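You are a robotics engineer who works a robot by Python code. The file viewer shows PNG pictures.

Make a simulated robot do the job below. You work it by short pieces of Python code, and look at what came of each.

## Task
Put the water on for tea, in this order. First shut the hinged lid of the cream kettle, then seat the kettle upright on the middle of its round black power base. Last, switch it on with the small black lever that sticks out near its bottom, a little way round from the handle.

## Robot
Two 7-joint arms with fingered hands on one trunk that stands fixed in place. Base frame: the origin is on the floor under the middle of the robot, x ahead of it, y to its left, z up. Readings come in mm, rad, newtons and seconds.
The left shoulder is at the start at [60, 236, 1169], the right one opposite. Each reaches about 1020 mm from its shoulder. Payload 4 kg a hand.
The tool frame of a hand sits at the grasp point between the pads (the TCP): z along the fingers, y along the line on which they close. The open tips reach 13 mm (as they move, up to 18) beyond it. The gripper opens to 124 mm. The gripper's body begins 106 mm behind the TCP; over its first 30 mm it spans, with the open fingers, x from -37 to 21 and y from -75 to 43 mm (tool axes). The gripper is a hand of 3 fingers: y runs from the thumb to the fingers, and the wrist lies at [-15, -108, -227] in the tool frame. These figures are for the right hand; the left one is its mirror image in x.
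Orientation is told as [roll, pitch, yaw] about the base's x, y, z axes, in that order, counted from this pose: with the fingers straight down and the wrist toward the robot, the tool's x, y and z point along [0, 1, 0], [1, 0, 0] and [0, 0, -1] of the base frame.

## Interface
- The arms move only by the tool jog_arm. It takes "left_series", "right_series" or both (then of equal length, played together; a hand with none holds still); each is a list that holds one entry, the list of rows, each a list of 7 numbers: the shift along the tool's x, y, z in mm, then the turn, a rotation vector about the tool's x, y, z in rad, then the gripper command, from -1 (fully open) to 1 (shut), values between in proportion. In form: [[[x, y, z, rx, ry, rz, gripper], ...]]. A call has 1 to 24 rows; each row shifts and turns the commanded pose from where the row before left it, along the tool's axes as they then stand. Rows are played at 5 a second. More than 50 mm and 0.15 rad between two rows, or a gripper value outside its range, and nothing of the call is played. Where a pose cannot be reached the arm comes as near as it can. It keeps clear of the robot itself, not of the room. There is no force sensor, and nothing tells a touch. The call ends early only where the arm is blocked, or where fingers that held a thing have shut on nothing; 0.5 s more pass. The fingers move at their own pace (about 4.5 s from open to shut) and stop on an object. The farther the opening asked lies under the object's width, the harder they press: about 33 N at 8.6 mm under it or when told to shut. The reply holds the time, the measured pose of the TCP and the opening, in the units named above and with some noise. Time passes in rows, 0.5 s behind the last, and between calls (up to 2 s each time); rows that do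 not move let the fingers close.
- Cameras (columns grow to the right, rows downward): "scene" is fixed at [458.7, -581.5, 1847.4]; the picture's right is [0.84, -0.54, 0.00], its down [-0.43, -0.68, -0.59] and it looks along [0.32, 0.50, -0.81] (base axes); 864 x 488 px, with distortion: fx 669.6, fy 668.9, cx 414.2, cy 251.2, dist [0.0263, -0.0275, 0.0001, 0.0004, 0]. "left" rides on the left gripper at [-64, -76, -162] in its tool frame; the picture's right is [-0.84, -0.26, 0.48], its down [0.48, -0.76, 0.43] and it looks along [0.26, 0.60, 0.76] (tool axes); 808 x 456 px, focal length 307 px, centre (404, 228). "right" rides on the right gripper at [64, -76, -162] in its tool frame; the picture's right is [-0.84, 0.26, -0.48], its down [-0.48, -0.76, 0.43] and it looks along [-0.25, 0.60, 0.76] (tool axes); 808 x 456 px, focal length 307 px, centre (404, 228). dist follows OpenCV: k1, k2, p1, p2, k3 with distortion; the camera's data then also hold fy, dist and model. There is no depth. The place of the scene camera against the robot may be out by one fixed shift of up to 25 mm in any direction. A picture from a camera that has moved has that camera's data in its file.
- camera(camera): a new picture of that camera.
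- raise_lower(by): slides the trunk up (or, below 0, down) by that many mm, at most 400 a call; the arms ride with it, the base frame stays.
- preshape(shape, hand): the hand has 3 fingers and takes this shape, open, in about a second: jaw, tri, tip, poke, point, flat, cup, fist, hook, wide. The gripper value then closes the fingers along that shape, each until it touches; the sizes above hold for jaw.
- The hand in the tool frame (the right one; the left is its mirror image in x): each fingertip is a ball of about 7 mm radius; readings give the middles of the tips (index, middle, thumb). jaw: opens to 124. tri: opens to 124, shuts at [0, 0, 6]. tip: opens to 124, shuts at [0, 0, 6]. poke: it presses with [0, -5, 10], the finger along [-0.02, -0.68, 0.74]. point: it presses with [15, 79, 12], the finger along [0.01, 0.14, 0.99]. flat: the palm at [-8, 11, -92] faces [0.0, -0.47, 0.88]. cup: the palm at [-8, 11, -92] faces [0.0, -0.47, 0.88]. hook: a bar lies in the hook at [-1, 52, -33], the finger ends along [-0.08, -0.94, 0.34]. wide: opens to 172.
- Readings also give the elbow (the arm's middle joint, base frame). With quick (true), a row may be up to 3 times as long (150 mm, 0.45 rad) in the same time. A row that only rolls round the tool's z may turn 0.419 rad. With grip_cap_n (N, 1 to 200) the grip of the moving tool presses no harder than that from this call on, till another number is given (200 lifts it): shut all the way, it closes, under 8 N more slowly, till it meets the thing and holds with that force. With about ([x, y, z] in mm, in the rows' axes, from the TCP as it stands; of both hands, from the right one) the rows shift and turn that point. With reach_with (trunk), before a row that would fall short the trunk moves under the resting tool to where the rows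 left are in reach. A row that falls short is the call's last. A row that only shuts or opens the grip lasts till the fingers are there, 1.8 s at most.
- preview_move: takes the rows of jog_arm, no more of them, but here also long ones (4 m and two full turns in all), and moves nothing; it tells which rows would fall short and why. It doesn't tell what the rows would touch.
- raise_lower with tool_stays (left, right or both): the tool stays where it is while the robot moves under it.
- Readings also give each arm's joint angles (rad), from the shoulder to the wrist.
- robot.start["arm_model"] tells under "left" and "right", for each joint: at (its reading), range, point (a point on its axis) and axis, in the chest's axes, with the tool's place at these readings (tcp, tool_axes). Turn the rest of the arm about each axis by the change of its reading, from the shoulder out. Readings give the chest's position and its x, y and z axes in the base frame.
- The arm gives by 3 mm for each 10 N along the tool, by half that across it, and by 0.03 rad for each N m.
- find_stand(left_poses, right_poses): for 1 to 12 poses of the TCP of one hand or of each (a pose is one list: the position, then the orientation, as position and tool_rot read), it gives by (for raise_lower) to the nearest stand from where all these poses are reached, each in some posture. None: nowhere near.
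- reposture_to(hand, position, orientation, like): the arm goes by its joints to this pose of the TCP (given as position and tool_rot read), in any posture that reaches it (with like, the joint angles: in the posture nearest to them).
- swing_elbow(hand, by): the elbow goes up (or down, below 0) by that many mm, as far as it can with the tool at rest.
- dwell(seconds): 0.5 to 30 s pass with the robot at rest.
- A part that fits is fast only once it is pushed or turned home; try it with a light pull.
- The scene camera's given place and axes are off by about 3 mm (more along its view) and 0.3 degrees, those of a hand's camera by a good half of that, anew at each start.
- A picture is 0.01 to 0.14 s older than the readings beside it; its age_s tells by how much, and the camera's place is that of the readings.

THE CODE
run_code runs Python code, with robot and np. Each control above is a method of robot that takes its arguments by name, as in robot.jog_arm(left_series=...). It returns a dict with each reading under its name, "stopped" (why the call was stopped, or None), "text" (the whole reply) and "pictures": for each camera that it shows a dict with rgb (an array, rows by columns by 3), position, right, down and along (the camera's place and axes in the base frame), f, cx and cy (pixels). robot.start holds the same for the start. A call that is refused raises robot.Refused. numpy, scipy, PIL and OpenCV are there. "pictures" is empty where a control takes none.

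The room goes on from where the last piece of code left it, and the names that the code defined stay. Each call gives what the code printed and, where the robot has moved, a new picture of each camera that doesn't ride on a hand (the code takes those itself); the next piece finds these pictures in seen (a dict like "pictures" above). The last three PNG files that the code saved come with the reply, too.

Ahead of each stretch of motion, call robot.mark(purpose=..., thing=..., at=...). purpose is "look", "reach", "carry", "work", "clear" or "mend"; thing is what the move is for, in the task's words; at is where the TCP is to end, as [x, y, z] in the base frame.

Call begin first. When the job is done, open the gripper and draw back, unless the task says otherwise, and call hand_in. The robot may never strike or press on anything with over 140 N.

Request:
begin()

```text
The code runs in /workdir/runs/start0.
time: 0.0
left_position: [515.7, 68.2, 1340.9]
left_tool_rot: [0.0, 0.0, 0.0]
left_width: 123.7
left_shape: jaw
left_fingertips: [[-8.0, 68.7, 5.1], [9.6, 68.6, 4.5], [-0.4, -69.2, 1.4]]
left_joint angles: [-0.648, 0.099, 0.03, 1.765, -0.754, 1.045, 0.874]
left_elbow: [125.5, 325.1, 1552.5]
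right_position: [394.6, -339.7, 1340.2]
right_tool_rot: [0.0, 0.0, 0.0]
right_width: 124.1
right_shape: jaw
right_fingertips: [[8.1, 68.0, 5.7], [-9.6, 68.6, 5.3], [0.5, -68.8, 2.2]]
right_joint angles: [0.216, -0.48, 0.188, 2.026, -0.223, 0.925, -0.065]
right_elbow: [-82.7, -325.3, 1530.8]
trunk travel left (down, up): [-532.0, 58.0]
chest position: [0.9, -0.0, 1169.1]
chest axes: [[1.0, 0.0004, -0.0007], [-0.0004, 1.0, 0.0004], [0.0007, -0.0004, 1.0]]
at 0 s; pictures: scene
```

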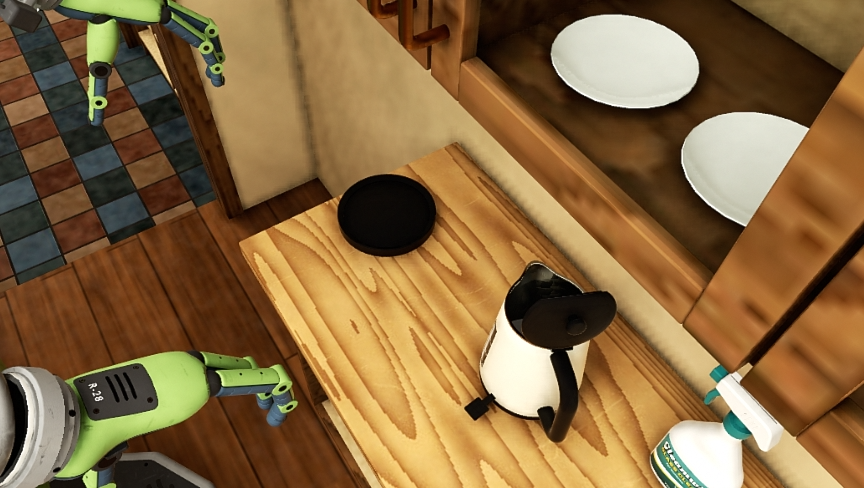

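```python
from PIL import Image
import json
print(robot.start.keys())
print(robot.start['arm_model'])
sc=robot.start['pictures']['scene']
print({k:v for k,v in sc.items() if k!='rgb'})
L=robot.camera(camera='left'); R=robot.camera(camera='right')
print(L['text'])
for n,p in (('left',L),('right',R)):
    d=p['pictures'][n]
    print({k:v for k,v in d.items() if k!='rgb'})
    Image.fromarray(d['rgb']).save(f'{n}0.png')
im=Image.fromarray(sc['rgb']); im.save('scene0_raw.jpg')
im.crop((440,240,680,470)).resize((1200,1150),Image.BICUBIC).save('scene0_crop.png')
```

```text
dict_keys(['stopped', 'text', 'time', 'left_position', 'left_tool_rot', 'left_width', 'left_shape', 'left_fingertips', 'left_joint angles', 'left_elbow', 'right_position', 'right_tool_rot', 'right_width', 'right_shape', 'right_fingertips', 'right_joint angles', 'right_elbow', 'trunk travel left (down, up)', 'chest position', 'chest axes', 'pictures', 'arm_model'])
{'left': {'at': [-0.64717, 0.09931, 0.03002, 1.76505, -0.75485, 1.0458, 0.87371], 'range': [[-2.25147, 2.25147], [-1.46608, 2.05949], [-2.56563, 2.56563], [0.03491, 2.56563], [-2.86234, 2.86234], [-2.00713, 2.00713], [-3.00197, 3.00197]], 'point': [[59.3, 176.9, -161.4], [59.2, 236.0, 0.2], [68.6, 270.1, 114.2], [120.9, 325.1, 384.8], [218.4, 252.6, 414.8], [406.7, 85.1, 398.3], [448.9, 85.1, 342.4]], 'axis': [[-0.0006, 0.3432, 0.9393], [0.6031, 0.7493, -0.2734], [-0.0785, -0.2854, -0.9552], [0.6267, 0.731, -0.2699], [-0.7456, 0.6632, 0.0652], [0.6118, 0.6423, 0.4617], [-0.6024, 0.0, 0.7982]], 'slides': [False, False, False, False, False, False, False], 'tcp': [514.5, 69.9, 171.6], 'tool_axes': [[-0.0003, 1.0, -0.0003], [1.0, 0.0003, 0.0007], [0.0007, -0.0003, -1.0]]}, 'right': {'at': [0.21694, -0.48031, 0.18762, 2.02633, -0.22427, 0.9259, -0.06528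], 'range': [[-2.25147, 2.25147], [-1.46608, 2.05949], [-2.56563, 2.56563], [0.03491, 2.56563], [-2.86234, 2.86234], [-2.00713, 2.00713], [-3.00197, 3.00197]], 'point': [[59.3, -176.2, -161.3], [59.2, -235.2, 0.4], [5.3, -260.3, 103.8], [-85.4, -325.1, 361.8], [32.7, -341.4, 399.8], [285.0, -354.5, 399.9], [327.1, -354.5, 344.0]], 'axis': [[0.0006, 0.3426, -0.9395], [0.2151, 0.9175, 0.3347], [-0.4518, -0.2103, 0.867], [0.0498, 0.9644, 0.2599], [0.9987, -0.0517, 0.0004], [0.0516, 0.9979, 0.0387], [0.6023, -0.0002, -0.7983]], 'slides': [False, False, False, False, False, False, False], 'tcp': [392.7, -339.5, 173.2], 'tool_axes': [[-0.0005, 1.0, -0.0006], [1.0, 0.0005, 0.0006], [0.0006, -0.0006, -1.0]]}}
{'position': array([ 458.7, -581.5, 1847.4]), 'right': array([ 0.8446, -0.5354,  0.    ]), 'down': array([-0.4329, -0.6828, -0.5886]), 'along': array([ 0.3151,  0.4971, -0.8085]), 'f': 669.6, 'cx': 414.2, 'cy': 251.2, 'fy': 668.9, 'dist': array([ 0.0263, -0.0275,  0.0001,  0.0004,  0.    ]), 'model': 'radial', 'age_s': 0.103}
taken
{'position': array([ 440.8,    5.2, 1501.2]), 'right': array([-0.2565, -0.838 , -0.4817]), 'down': array([-0.7607,  0.4825, -0.4342]), 'along': array([ 0.5962,  0.255 , -0.7612]), 'f': 306.6, 'cx': 404.0, 'cy': 228.0, 'age_s': 0.105}
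{'position': array([ 319.3, -276.6, 1501. ]), 'right': array([ 0.2583, -0.8368,  0.4827]), 'down': array([-0.7593, -0.4847, -0.4342]), 'along': array([ 0.5972, -0.2544, -0.7606]), 'f': 306.6, 'cx': 404.0, 'cy': 228.0, 'age_s': 0.112}
at 0 s; pictures: left0.png, right0.png, scene0_crop.png
```

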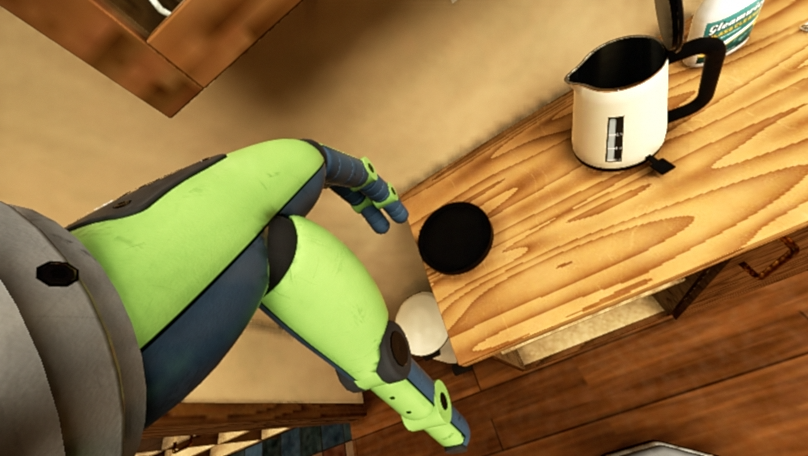

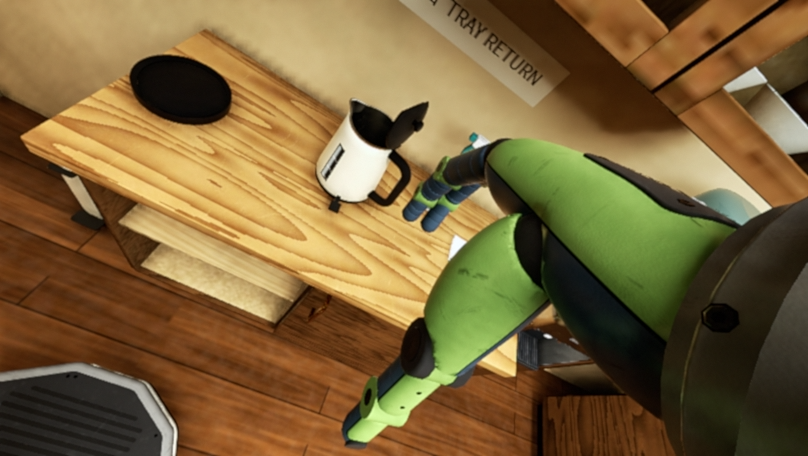

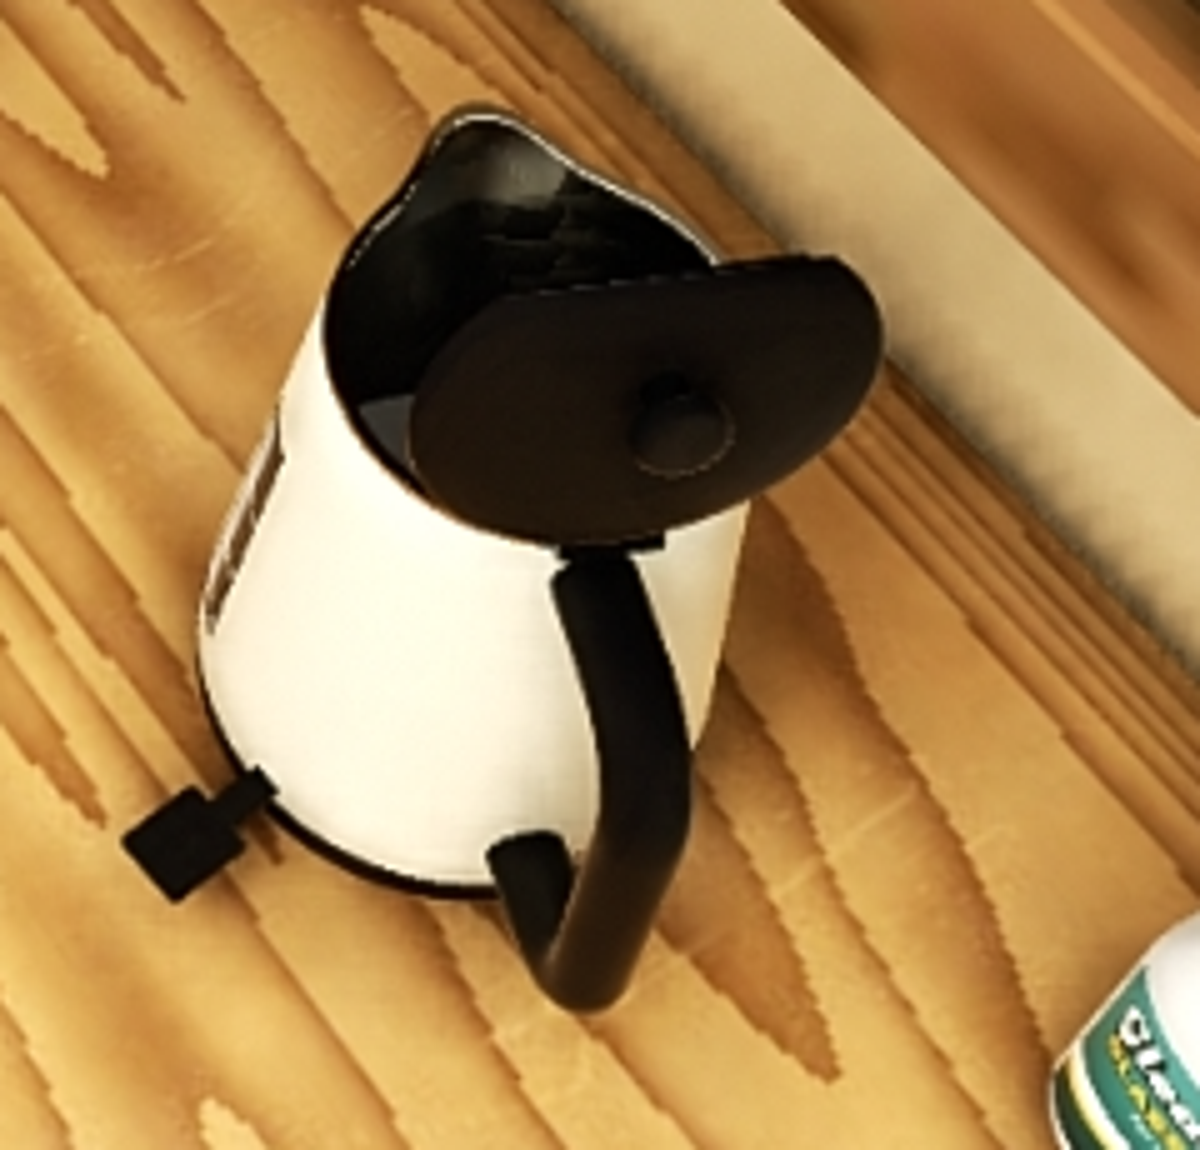

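```python
import cv2
from PIL import ImageDraw
from scipy.spatial.transform import Rotation as Ro
from scipy.optimize import least_squares
np.set_printoptions(precision=3,suppress=True,linewidth=150)
S0=sc; L0=L['pictures']['left']; R0=R['pictures']['right']
def Kof(c): return np.array([[c['f'],0,c['cx']],[0,c.get('fy',c['f']),c['cy']],[0,0,1.]])
def Rof(c):
    M=np.array([c['right'],c['down'],c['along']],float)
    u,s,vt=np.linalg.svd(M); return u@vt
def ray(c,uv):
    p=cv2.undistortPoints(np.array([[uv]],float),Kof(c),np.array(c.get('dist',np.zeros(5)),float))[0,0]
    d=Rof(c).T@np.array([p[0],p[1],1]); return np.array(c['position'],float),d/np.linalg.norm(d)
def proj(c,P):
    P=np.atleast_2d(np.array(P,float)); Q=(P-c['position'])@Rof(c).T
    uv,_=cv2.projectPoints(Q,np.zeros(3),np.zeros(3),Kof(c),np.array(c.get('dist',np.zeros(5)),float))
    return uv[:,0]
def tri(obs):
    A=np.zeros((3,3));b=np.zeros(3)
    for c,uv in obs:
        o,d=ray(c,uv);M=np.eye(3)-np.outer(d,d);A+=M;b+=M@o
    P=np.linalg.solve(A,b)
    return P,[np.round(proj(c,P)[0]-uv,1) for c,uv in obs]
def onz(c,uv,z):
    o,d=ray(c,uv);return o+d*(z-o[2])/d[2]
def crop(c,box,name,s=6,gam=1.0,pts=None,lines=None,step=10):
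    rgb=c['rgb'] if isinstance(c,dict) else c
    a=(255*(rgb/255.)**gam).astype(np.uint8)
    x0,y0,x1,y1=box
    im=Image.fromarray(a).crop(box).resize(((x1-x0)*s,(y1-y0)*s),Image.BICUBIC)
    d=ImageDraw.Draw(im)
    T=lambda p:((p[0]-x0+.5)*s,(p[1]-y0+.5)*s)
    for x in range((x0//step+1)*step,x1,step):
        X=T((x,0))[0]; d.line([(X,0),(X,8)],fill=(0,255,255)); d.text((X-8,10),str(x),fill=(0,255,255))
        for y in range((y0//step+1)*step,y1,step):
            Y=T((0,y))[1]; d.ellipse([X-1,Y-1,X+1,Y+1],fill=(0,200,255))
    for y in range((y0//step+1)*step,y1,step):
        Y=T((0,y))[1]; d.line([(0,Y),(8,Y)],fill=(0,255,255)); d.text((10,Y-5),str(y),fill=(0,255,255))
    if pts is not None:
        for p in pts:
            X,Y=T(p); d.ellipse([X-2,Y-2,X+2,Y+2],fill=(255,0,0))
    if lines is not None:
        for l in lines: d.line([T(p) for p in l],fill=(255,0,255),width=1)
    im.save(name)
crop(L0,(550,0,750,190),'a.png',6,0.6)
crop(R0,(300,85,450,225),'b.png',8,0.6)
crop(S0,(450,250,640,455),'c.png',6,0.6)
```

```text
at 0 s; pictures: a.png, b.png, c.png
```

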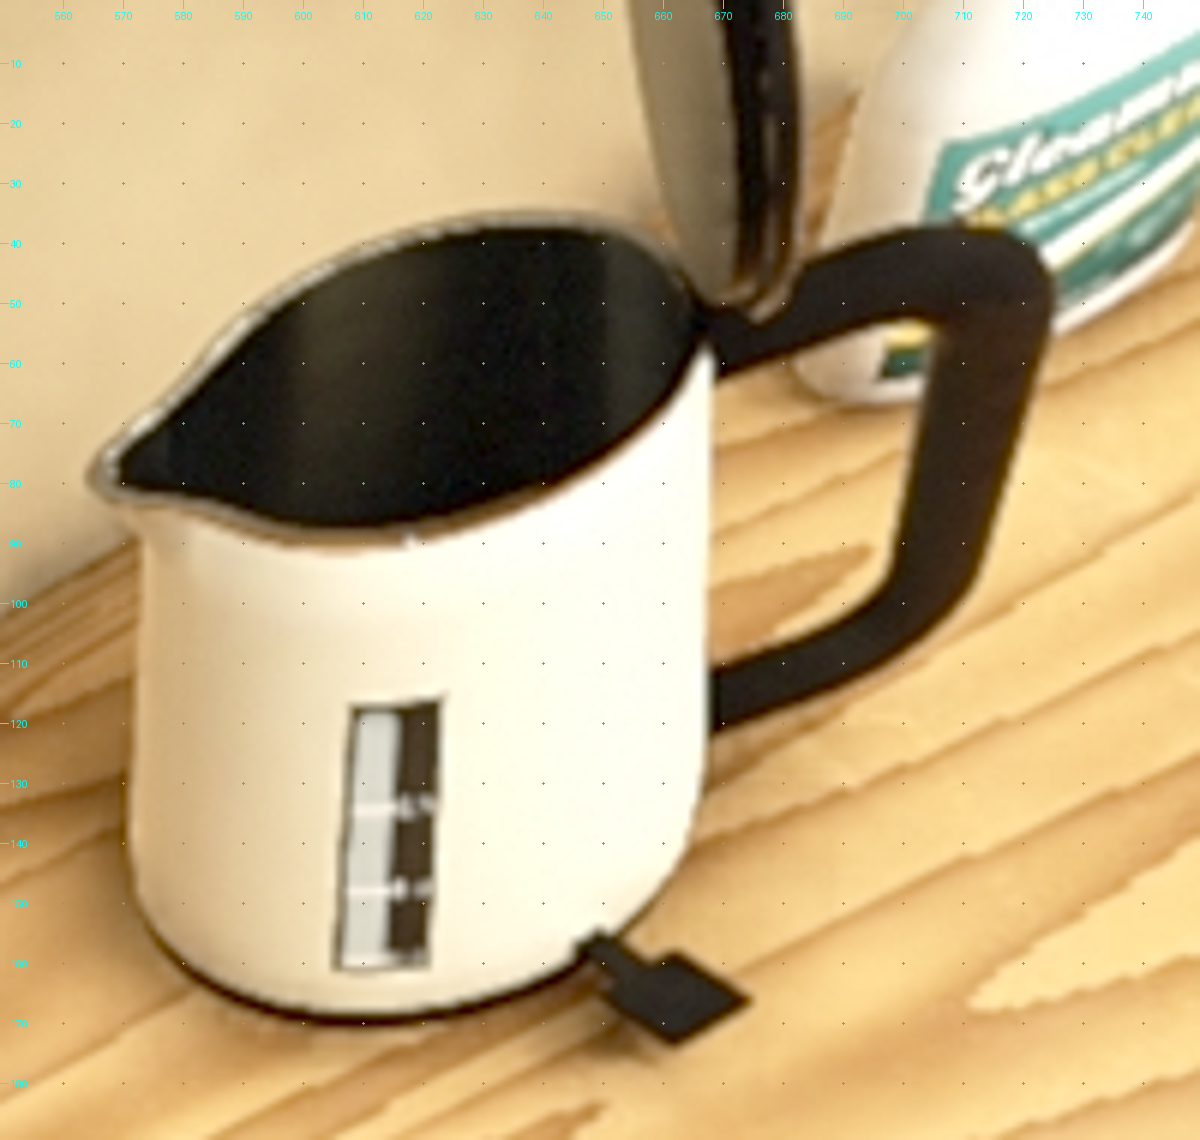

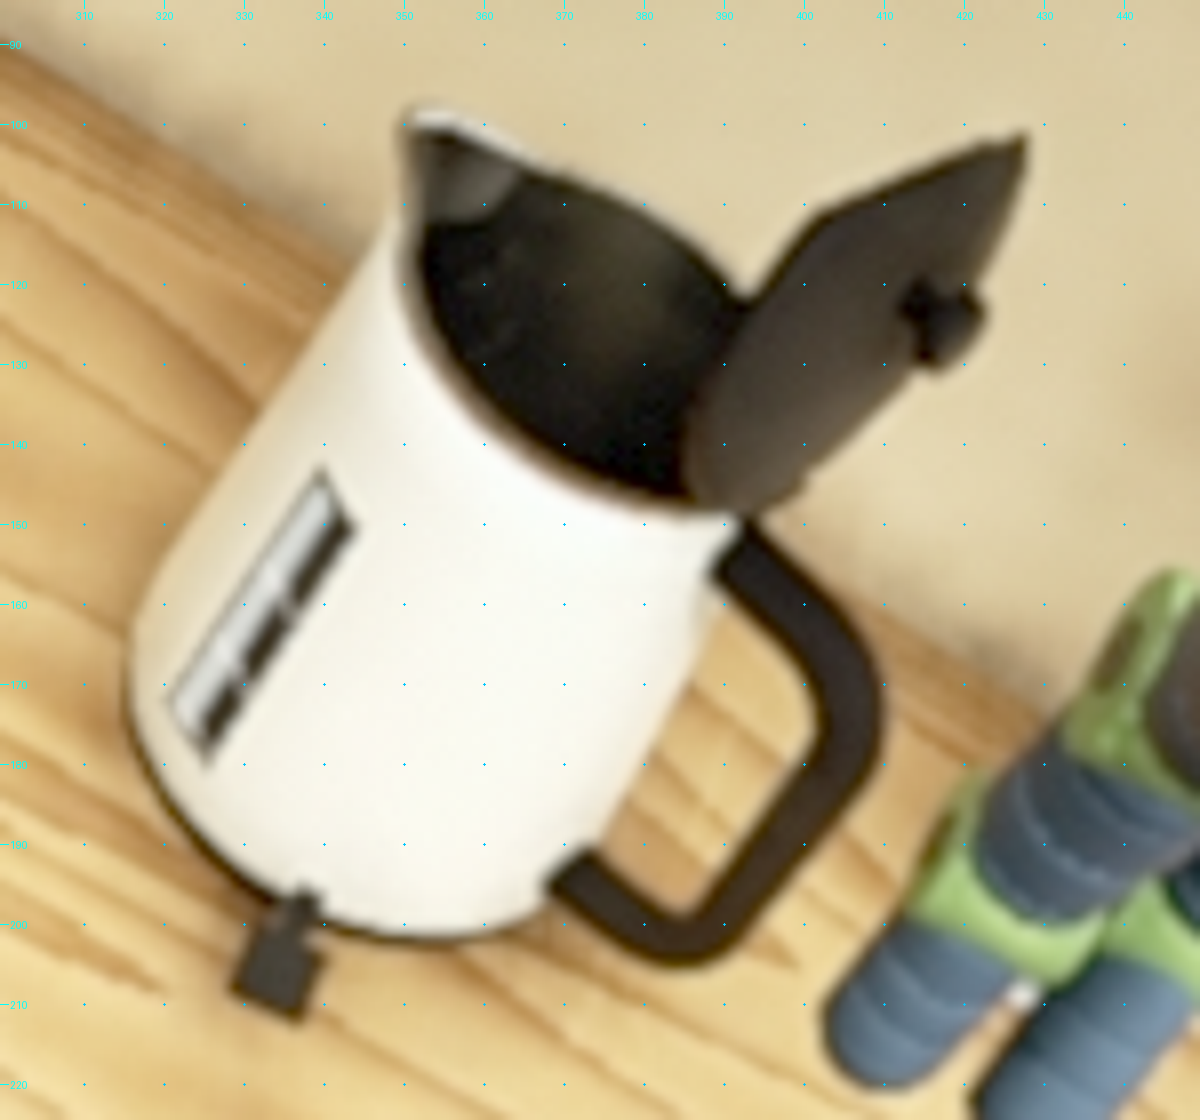

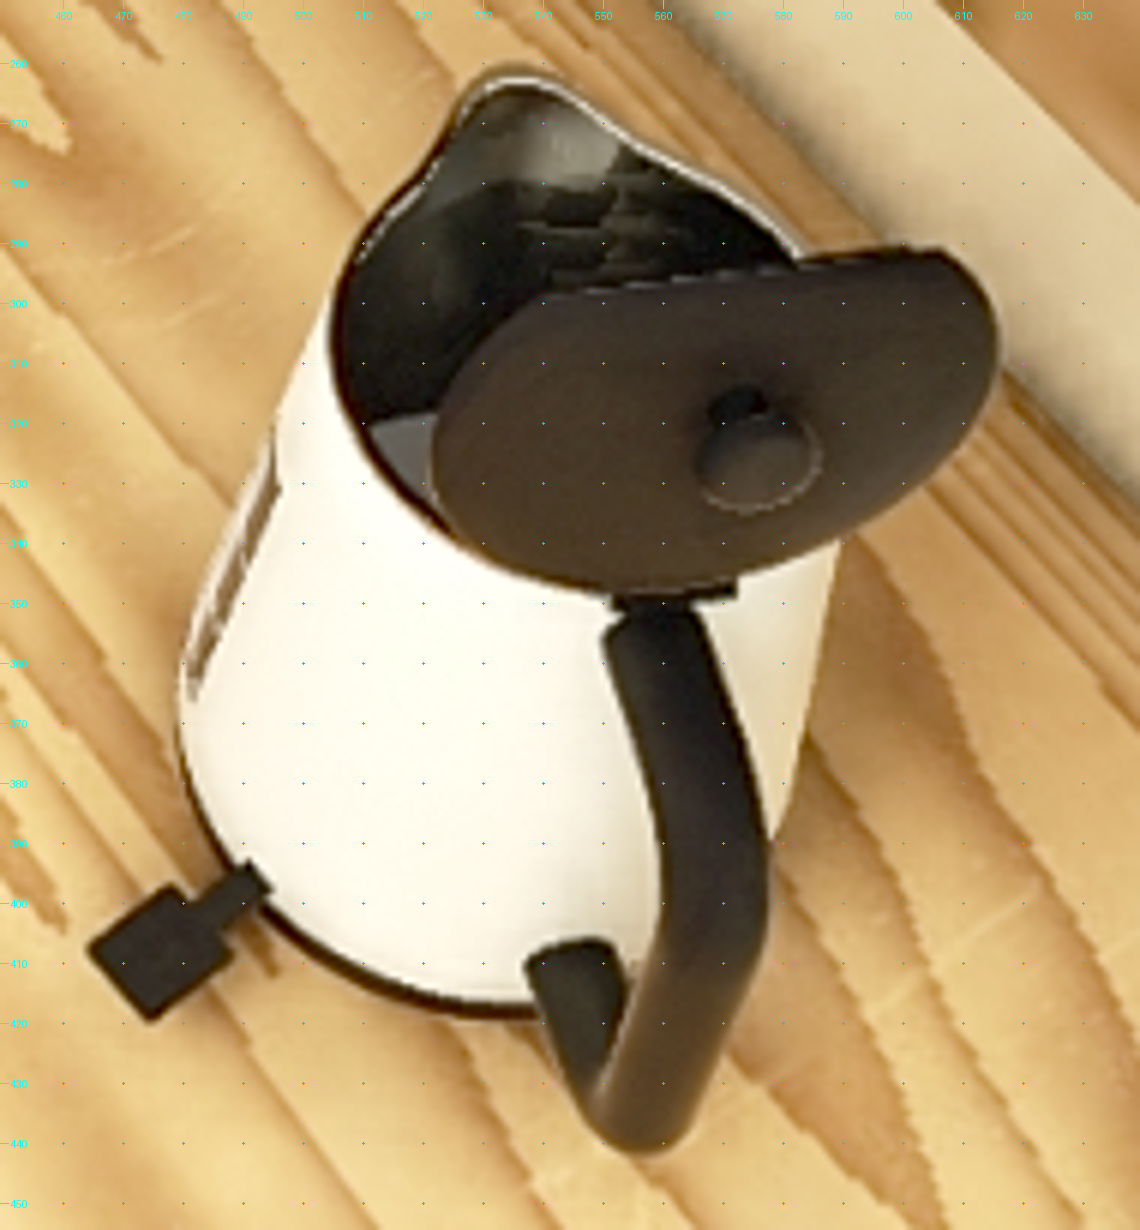

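```python
crop(L0,(390,170,530,380),'a.png',6,0.5)
crop(R0,(10,20,250,170),'b.png',6,0.5)
crop(S0,(230,130,470,280),'c.png',6,0.5)
```

```text
at 0 s; pictures: a.png, b.png, c.png
```

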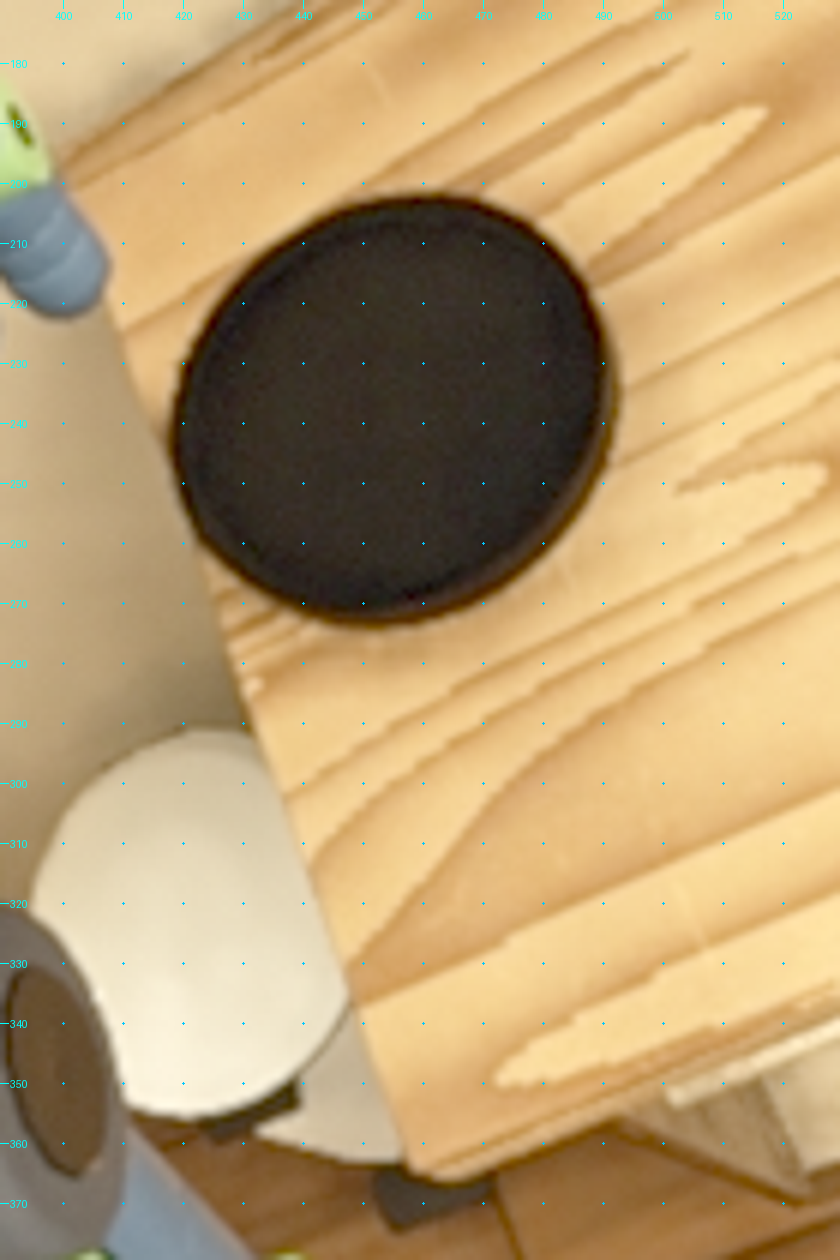

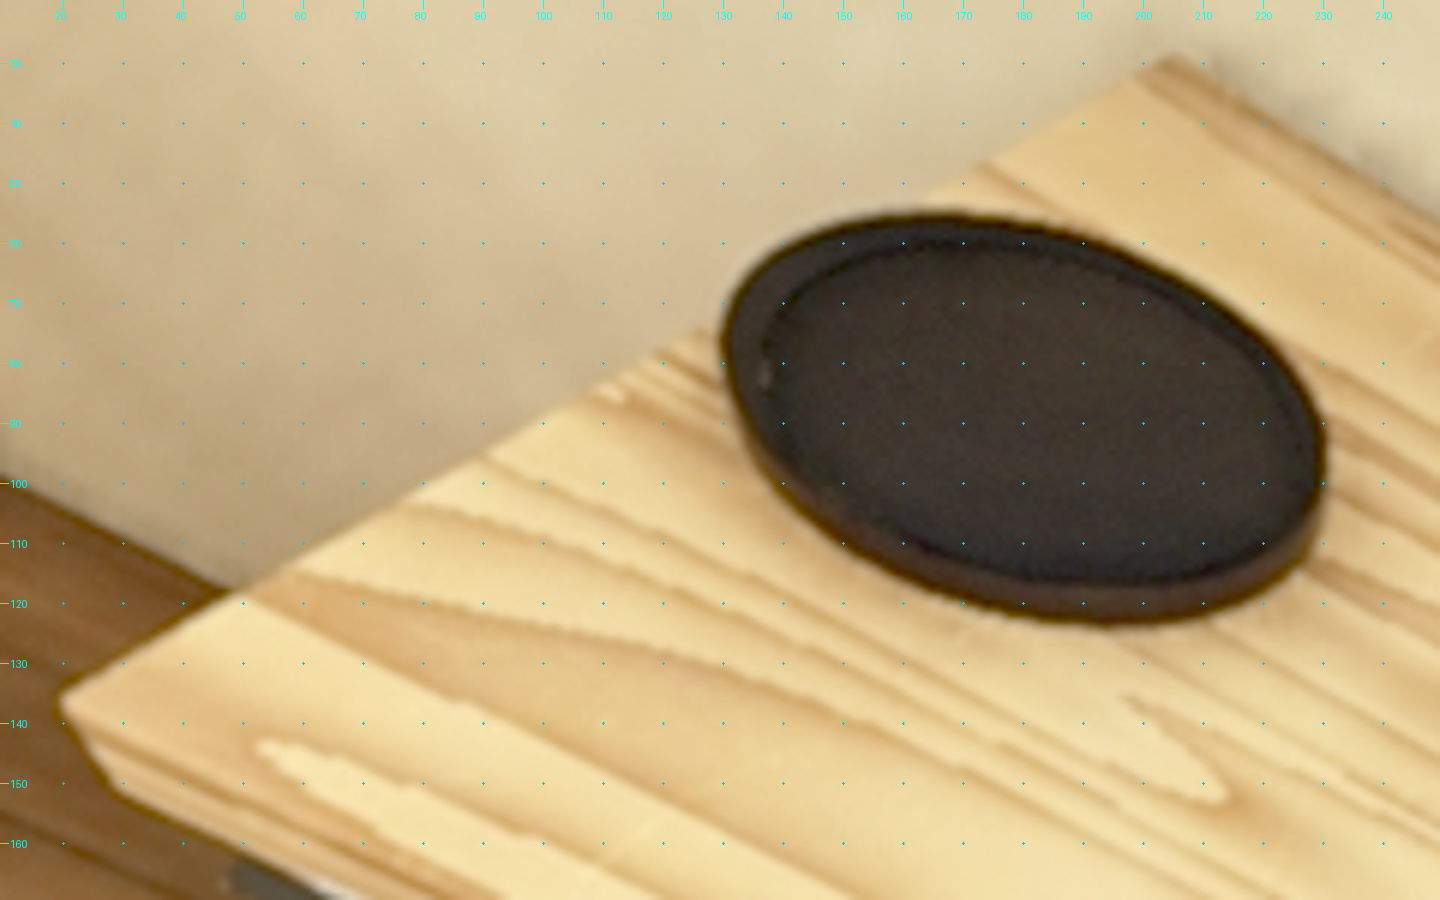

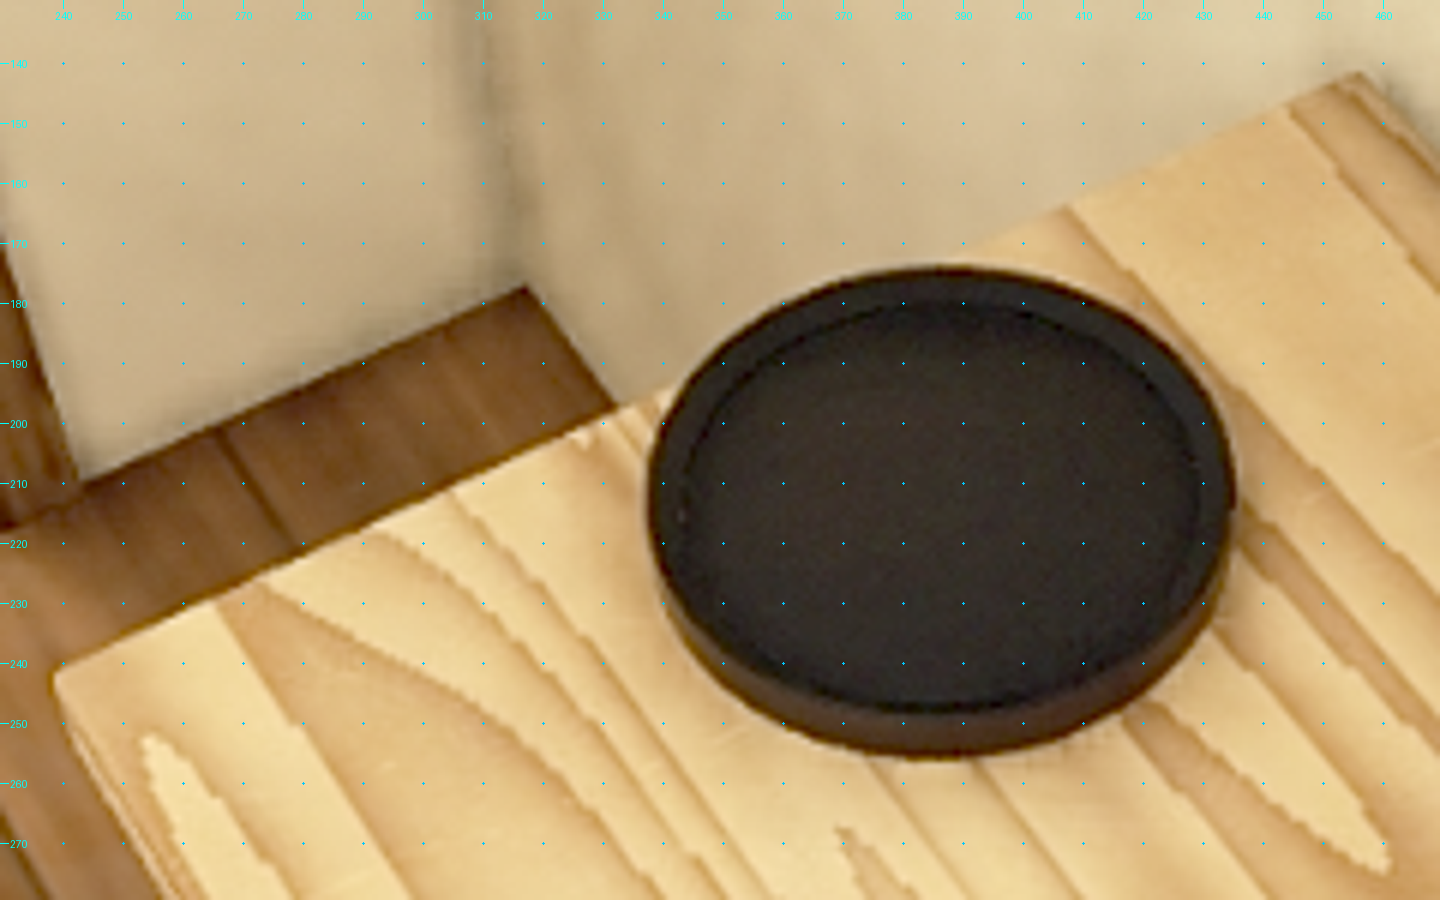

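```python
pts={
'corner_near':dict(L=(457.8,363.8),R=(19.3,136.5),S=(238.2,242)),
'corner_far':dict(R=(205,28.5),S=(456,141.3)),
'grain1':dict(L=(472,349.5),R=(52,143.5),S=(253.5,251.8)),
'grain2':dict(L=(432,283.5),R=(112.5,85.5),S=(326.7,203)),
'grain3':dict(L=(502,251),R=(197.3,135.7),S=(369,267.3)),
'spout':dict(L=(564.5,79.5),R=(351.5,98),S=(535,261.5)),
'lev1':dict(L=(662,173.3),R=(328.3,208),S=(464,407.5)),
'lev2':dict(L=(674.5,166),R=(337,212),S=(474.5,419.5)),
'levroot':dict(L=(649,156),R=(337.5,196),S=(492.5,395)),
'gauge_tr':dict(L=(623.3,115.5),R=(344.3,150.3),S=(496.5,331)),
'gauge_br':dict(L=(621,161),R=(325.5,180.5),S=(481.5,366.5)),
'gauge_tl':dict(L=(608,117),R=(339.7,142.8)),
'gauge_bl':dict(L=(605,161),R=(320.2,173)),
'lid_a':dict(R=(401.5,111.3),S=(540,298.5)),
'lid_b':dict(R=(428,101),S=(606.5,291)),
'knob':dict(R=(418.5,126),S=(576,326.5)),
}
cams=dict(L=L0,R=R0,S=S0)
for k,v in pts.items():
    if 'L' in v: 
        P,e=tri([(cams[c],v[c]) for c in 'LR']); print(k,P,e, proj(S0,P)[0]-v['S'] if 'S' in v else '')
def adj(c,p):
    d=dict(c); M=Ro.from_rotvec(p[3:6]).as_matrix()
    d['position']=c['position']+p[:3]
    for k in ('right','down','along'): d[k]=M@c[k]
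    return d
def res(x):
    cs={n:adj(cams[n],x[6*i:6*i+6]) for i,n in enumerate('LRS')}
    r=[];zs=[]
    for k,v in pts.items():
        P,_=tri([(cs[c],uv) for c,uv in v.items()])
        for c,uv in v.items(): r+=list((proj(cs[c],P)[0]-uv)/0.6)
        if k.startswith(('corner','grain')): zs.append(P[2])
    r+=list((np.array(zs)-np.mean(zs))/1.5)
    r+=list(x/np.array([2]*3+[.003]*3+[2]*3+[.003]*3+[14]*3+[.005]*3))
    return r
o=least_squares(res,np.zeros(18),x_scale=[1,1,1,.001,.001,.001]*3)
print(o.x.reshape(3,6))
cs={n:adj(cams[n],o.x[6*i:6*i+6]) for i,n in enumerate('LRS')}
for k,v in pts.items(): print(k,*tri([(cs[c],uv) for c,uv in v.items()]))
```

```text
corner_near [570.613 198.295 876.866] [array([ 0. , -0.6]), array([-0.8,  0.2])] [-3.348  3.836]
grain1 [583.793 160.553 879.386] [array([-0. , -0.5]), array([-0.6,  0.2])] [-3.471  4.412]
grain2 [748.367 191.906 879.207] [array([-0. , -0.6]), array([-0.7,  0.3])] [-2.68   3.727]
grain3 [741.965  20.099 879.477] [array([-0.1, -0.6]), array([-0.5,  0.3])] [-2.18   4.633]
spout [ 880.51  -215.741 1077.142] [array([-0.1, -0.5]), array([-0.3,  0.3])] [-6.09   4.706]
lev1 [ 723.003 -287.299  908.935] [array([-0.1, -0.8]), array([-0.5,  0.4])] [-5.175  4.414]
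lev2 [ 723.758 -308.402  910.905] [array([-0.1, -0.8]), array([-0.5,  0.4])] [-6.92   3.273]
levroot [ 762.274 -292.218  914.091] [array([-0.1, -0.5]), array([-0.3,  0.3])] [-9.78   4.739]
gauge_tr [ 788.19  -256.371 1027.537] [array([-0.1, -0.6]), array([-0.3,  0.3])] [-7.048  5.238]
gauge_br [ 777.241 -251.195  921.448] [array([-0.1, -1. ]), array([-0.6,  0.5])] [-6.281  4.702]
gauge_tl [ 802.092 -240.653 1025.649] [array([-0. , -0.4]), array([-0.2,  0.2])] 
gauge_bl [ 794.413 -232.639  916.988] [array([-0., -0.]), array([-0.,  0.])] 
[[ 1.199 -0.404 -1.126 -0.001 -0.001  0.003]
 [-1.071  0.456  1.276  0.001  0.    -0.002]
 [-6.269 -2.574 -7.368  0.004  0.002  0.   ]]
corner_near [569.836 196.077 882.083] [array([0., 0.]), array([0.1, 0.1]), array([ 0. , -0.1])]
corner_far [1041.757  195.637  883.046] [array([0.2, 0.2]), array([-0.1, -0.3])]
grain1 [583.147 158.879 884.584] [array([-0.1,  0.1]), array([ 0.1, -0.2]), array([-0.1,  0.2])]
grain2 [745.865 189.721 884.79 ] [array([ 0.1, -0.3]), array([-0.6,  0.1]), array([ 0.2, -0.1])]
grain3 [739.155  19.521 885.573] [array([ 0.4, -0. ]), array([-0.8, -0.2]), array([0.5, 0. ])]
spout [ 882.733 -215.681 1075.879] [array([ 0.3, -0.1]), array([-0.2,  0.3]), array([ 0.2, -0.6])]
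lev1 [ 724.07  -286.933  908.515] [array([0.4, 0. ]), array([-0.2,  0. ]), array([ 0.4, -0.2])]
lev2 [ 726.665 -309.251  907.36 ] [array([0. , 0.1]), array([0.1, 0.3]), array([ 0.1, -0.6])]
levroot [ 768.568 -293.489  908.008] [array([-1.1, -0.1]), array([ 0.6, -0.1]), array([-1. ,  0.8])]
gauge_tr [ 791.265 -256.445 1025.548] [array([-0.1, -0.1]), array([0. , 0.1]), array([-0.1,  0.1])]
gauge_br [ 779.749 -251.053  919.724] [array([-0.1, -0.5]), array([-0.3,  0.2]), array([-0.1,  0.1])]
gauge_tl [ 804.596 -240.492 1024.246] [array([0. , 0.1]), array([ 0.1, -0.1])]
gauge_bl [ 796.65  -232.4    915.559] [array([0.1, 0.5]), array([ 0.3, -0.3])]
lid_a [ 795.986 -310.533 1178.316] [array([-0. , -0.2]), array([0. , 0.2])]
lid_b [ 864.135 -346.248 1184.111] [array([-0.1, -0.2]), array([0. , 0.4])]
knob [ 818.329 -353.912 1157.37 ] [array([0. , 0.2]), array([-0. , -0.2])]
at 0 s; pictures: none, as the robot has not moved
```

```python
def ortho(c,z,xr=(560,1050),yr=(-650,210),res=1.0):
    xs=np.arange(xr[1],xr[0],-res); ys=np.arange(yr[1],yr[0],-res)
    X,Y=np.meshgrid(xs,ys,indexing='ij')
    uv=proj(c,np.c_[X.ravel(),Y.ravel(),np.full(X.size,z)]).reshape(*X.shape,2).astype(np.float32)
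    return cv2.remap(c['rgb'],uv[...,0],uv[...,1],cv2.INTER_CUBIC)
O={n:ortho(cs[n],884) for n in 'LRS'}
Image.fromarray(np.vstack([O[n] for n in 'LRS'])).save('a.png')
```

```text
at 0 s; pictures: a.png
```

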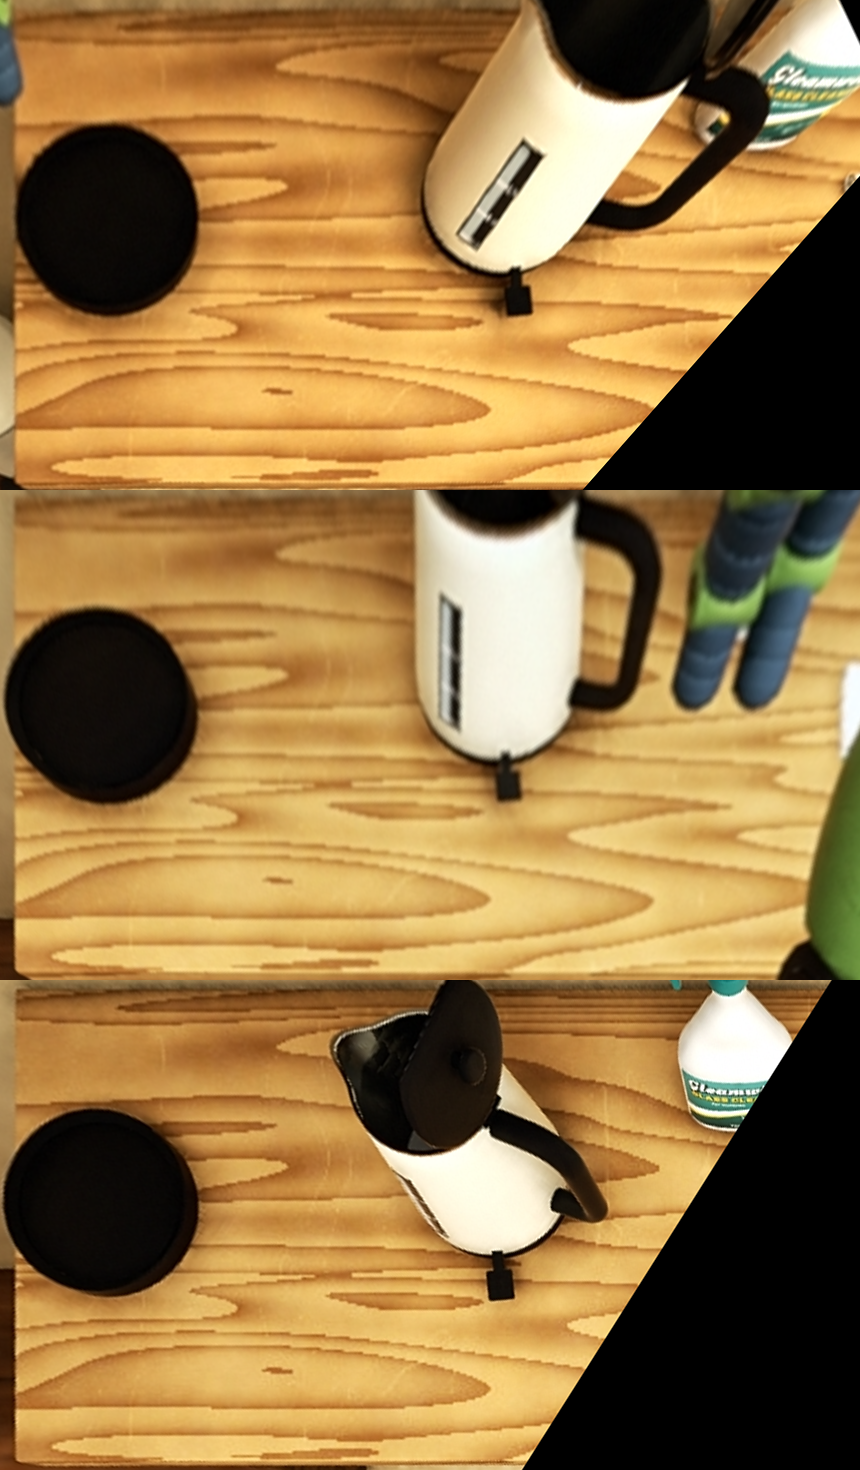

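```python
def hp(a):
    g=cv2.cvtColor(a,cv2.COLOR_RGB2GRAY).astype(np.float32)
    return cv2.GaussianBlur(g,(0,0),1.5)-cv2.GaussianBlur(g,(0,0),8)
def match(A,B,u,v,h=22,s=10):
    t=A[v-h:v+h+1,u-h:u+h+1]; b=B[v-h-s:v+h+s+1,u-h-s:u+h+s+1]
    m=cv2.matchTemplate(b,t,cv2.TM_CCOEFF_NORMED); j,i=np.unravel_index(m.argmax(),m.shape)
    if not(0<i<2*s and 0<j<2*s): return None
    dx=.5*(m[j,i-1]-m[j,i+1])/(m[j,i-1]-2*m[j,i]+m[j,i+1]); dy=.5*(m[j-1,i]-m[j+1,i])/(m[j-1,i]-2*m[j,i]+m[j+1,i])
    return u+i-s+dx,v+j-s+dy,m.max()
H={n:hp(O[n]) for n in O}
w=lambda u,v:[1050-v,210-u,884]
for q,(u,v,cc) in enumerate([(280,391,'RS'),(485,408,'RS'),(233,328,'RS'),(283,188,'RS'),(285,63,'RS'),(335,318,'RS'),(472,324,'S'),(577,346,'R'),(365,455,'RS'),(215,272,'RS'),(262,147,'RS'),(60,456,'RS'),(630,408,'R'),(700,315,'R')]):
    d={'L':tuple(proj(cs['L'],w(u,v))[0])}
    for c in cc:
        m=match(H['L'],H[c],u,v)
        print((u,v),c,m and np.round(np.array(m)-[u,v,0],2))
        if m and m[2]>.8: d[c]=tuple(proj(cs[c],w(m[0],m[1]))[0])
    if len(d)>1: pts[f'grainx{q}']=d
pts.pop('levroot')
o=least_squares(res,np.zeros(18),x_scale=[1,1,1,.001,.001,.001]*3,loss='soft_l1')
print(np.round(o.x.reshape(3,6)*[1,1,1,1000,1000,1000],2))
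cal=o.x.reshape(3,6)
cs={n:adj(cams[n],o.x[6*i:6*i+6]) for i,n in enumerate('LRS')}
for k,v in pts.items(): print(k,*tri([(cs[c],uv) for c,uv in v.items()]))
# hand fingertips in the scene
R0m=np.array([[0,1,0],[1,0,0],[0,0,-1.]]).T
def Rtool(rpy): return Ro.from_euler('xyz',rpy).as_matrix()@R0m
def tips(r,h): return np.array(r[h+'_position'])+np.array(r[h+'_fingertips'])@Rtool(r[h+'_tool_rot']).T
crop(S0,(190,340,320,440),'a.png',8,pts=proj(cs['S'],tips(robot.start,'right')))
crop(S0,(70,20,240,140),'b.png',7,pts=proj(cs['S'],tips(robot.start,'left')))
```

```text
(280, 391) R [ 0.27 -0.81  0.99]
(280, 391) S [ 0.09 -0.77  0.99]
(485, 408) R [-0.12 -0.48  0.99]
(485, 408) S [-0.18 -0.87  1.  ]
(233, 328) R [ 0.34 -1.04  0.99]
(233, 328) S [ 0.02 -0.52  0.98]
(283, 188) R [ 0.01 -1.37  0.99]
(283, 188) S [-0.24  0.18  0.99]
(285, 63) R [-0.2  -1.94  0.99]
(285, 63) S [0.63 0.63 0.97]
(335, 318) R [ 0.16 -0.78  0.99]
(335, 318) S [ 0.19 -0.37  0.99]
(472, 324) S [-5.17 -0.39  0.81]
(577, 346) R [-0.51 -0.25  0.99]
(365, 455) R [ 0.32 -0.64  0.99]
(365, 455) S [ 0.23 -1.13  0.99]
(215, 272) R [-0.73 -1.16  0.97]
(215, 272) S [ 0.48 -0.26  0.94]
(262, 147) R [ 0.12 -1.69  0.99]
(262, 147) S [0.52 0.23 0.99]
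(60, 456) R [ 0.16 -0.91  1.  ]
(60, 456) S [ 0.49 -0.79  0.99]
(630, 408) R None
(700, 315) R [-0.25  0.04  0.84]
[[ 1.29 -0.5  -1.15 -0.28 -1.37  3.26]
 [-1.07  0.57  1.31  1.48  0.88 -1.66]
 [-7.96 -3.2  -5.29  3.04  0.67  0.51]]
corner_near [569.52  196.514 881.885] [array([0.1, 0.2]), array([ 0.1, -0. ]), array([ 0.1, -0.1])]
corner_far [1043.493  197.764  881.062] [array([0.1, 0.1]), array([-0. , -0.1])]
grain1 [582.858 159.302 884.373] [array([0. , 0.2]), array([ 0.1, -0.3]), array([0.1, 0.2])]
grain2 [745.756 190.291 884.523] [array([ 0.2, -0.2]), array([-0.6, -0. ]), array([ 0.2, -0.1])]
grain3 [739.185  20.014 885.089] [array([0.4, 0.1]), array([-0.7, -0.3]), array([0.6, 0.1])]
spout [ 883.22  -215.341 1075.344] [array([ 0.2, -0.1]), array([-0.1,  0.3]), array([ 0.1, -0.5])]
lev1 [ 724.447 -286.824  907.443] [array([0.4, 0.1]), array([-0.2,  0. ]), array([ 0.3, -0.3])]
lev2 [ 727.086 -309.191  906.222] [array([0. , 0.1]), array([0.2, 0.3]), array([ 0.1, -0.6])]
gauge_tr [ 791.622 -256.212 1024.894] [array([-0.2, -0. ]), array([0.1, 0. ]), array([-0.2,  0.1])]
gauge_br [ 780.201 -250.847  918.74 ] [array([-0.2, -0.4]), array([-0.2,  0.2]), array([-0.1,  0.1])]
gauge_tl [ 804.739 -240.191 1023.782] [array([0. , 0.2]), array([ 0.1, -0.1])]
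gauge_bl [ 796.864 -232.09   914.885] [array([0.1, 0.6]), array([ 0.4, -0.3])]
lid_a [ 796.538 -310.229 1177.666] [array([-0.1, -0.2]), array([0. , 0.3])]
lid_b [ 865.191 -345.986 1183.236] [array([-0.1, -0.3]), array([0. , 0.5])]
knob [ 819.139 -353.719 1156.5  ] [array([0. , 0.1]), array([-0. , -0.2])]
grainx0 [659.568 -69.741 883.26 ] [array([-0.1, -0.1]), array([-0.1,  0. ]), array([-0.1,  0.1])]
grainx1 [ 642.611 -274.828  883.011] [array([-0.2, -0.1]), array([0.1, 0. ]), array([-0.2,  0.1])]
grainx2 [722.491 -22.744 883.593] [array([-0. , -0.2]), array([-0.2,  0. ]), array([0. , 0.1])]
grainx3 [862.101 -72.691 884.245] [array([ 0. , -0.1]), array([-0.1,  0.1]), array([ 0., -0.])]
grainx4 [987.536 -74.718 883.759] [array([ 0. , -0.1]), array([-0.1,  0.2]), array([-0. , -0.2])]
grainx5 [ 732.564 -124.769  883.229] [array([-0. , -0.1]), array([-0. ,  0.1]), array([-0., -0.])]
grainx6 [ 724.231 -259.147  889.315] [array([-0.3, -0.2]), array([-0.3,  0.3])]
grainx7 [ 703.791 -366.181  884.266] [array([0. , 0.1]), array([ 0., -0.])]
grainx8 [ 595.693 -154.897  882.768] [array([-0.2, -0.2]), array([-0.,  0.]), array([-0.2,  0.1])]
grainx9 [778.445  -4.493 883.644] [array([-0.1, -0.1]), array([0.2, 0.3]), array([-0.1, -0.2])]
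grainx10 [903.59  -51.793 883.666] [array([ 0. , -0.2]), array([-0.1,  0.2]), array([ 0. , -0.2])]
grainx11 [594.413 150.466 883.299] [array([-0. , -0.1]), array([-0.1,  0.1]), array([-0., -0.])]
grainx13 [ 735.164 -489.687  883.343] [array([0. , 0.1]), array([ 0., -0.])]
at 0 s; pictures: a.png, b.png
```

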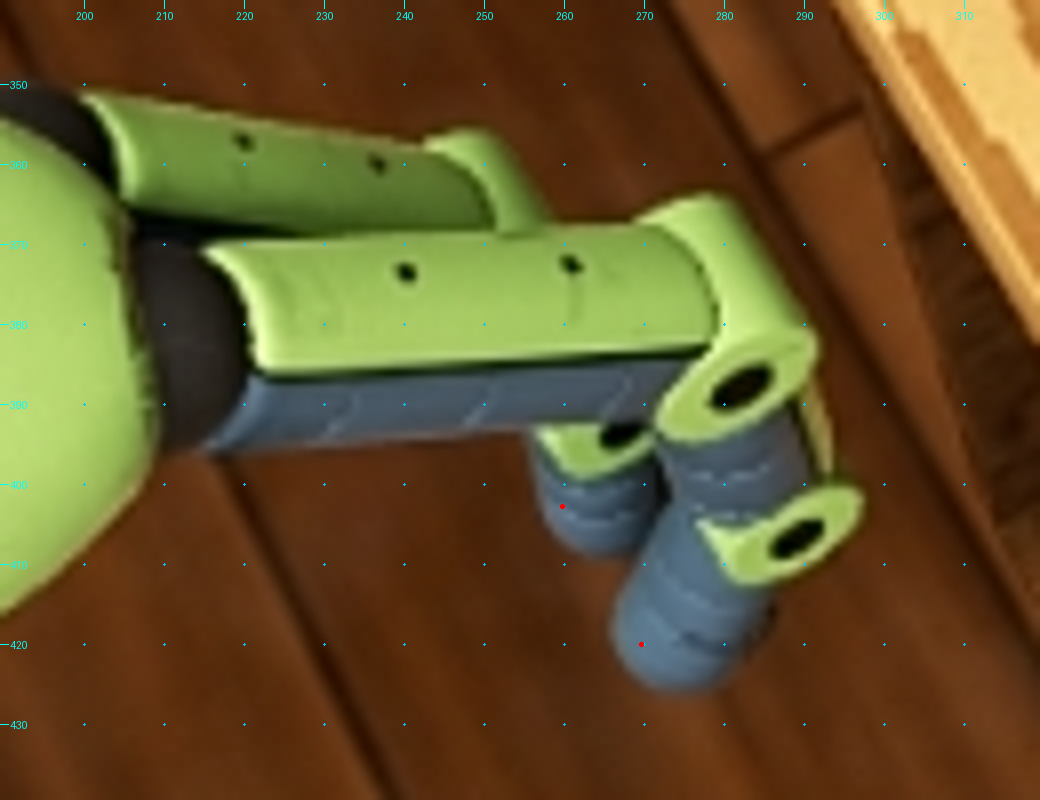

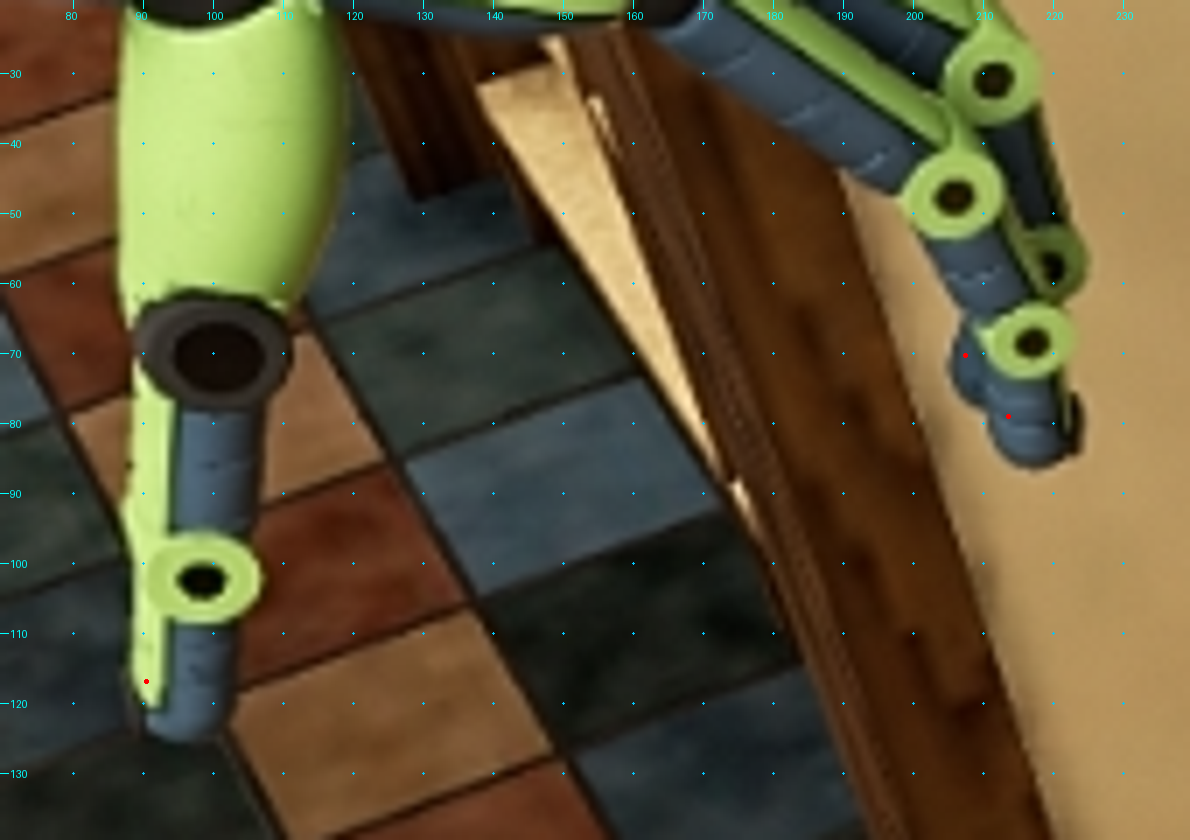

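```python
tl,tr=tips(robot.start,'left'),tips(robot.start,'right')
print(proj(L0,tl),proj(R0,tr))
def multi(items,name):
    ims=[]
    for a,k in items:
        crop(*a[:2],'t.bmp',*a[2:],**k); ims.append(Image.open('t.bmp').copy())
    W=sum(i.width for i in ims);Hh=max(i.height for i in ims)
    im=Image.new('RGB',(W,Hh));x=0
    for i in ims: im.paste(i,(x,0));x+=i.width
    im.save(name)
multi([((L0,(350,180,420,245),10),dict(pts=proj(L0,tl))),((L0,(425,400,485,456),10),dict(pts=proj(L0,tl)))],'a.png')
multi([((R0,(390,180,460,245),10),dict(pts=proj(R0,tr))),((R0,(325,400,385,456),10),dict(pts=proj(R0,tr)))],'b.png')
```

```text
[[399.573 213.204]
 [379.597 224.557]
 [455.587 434.788]] [[407.617 214.628]
 [427.686 225.454]
 [351.52  433.068]]
at 0 s; pictures: a.png, b.png
```

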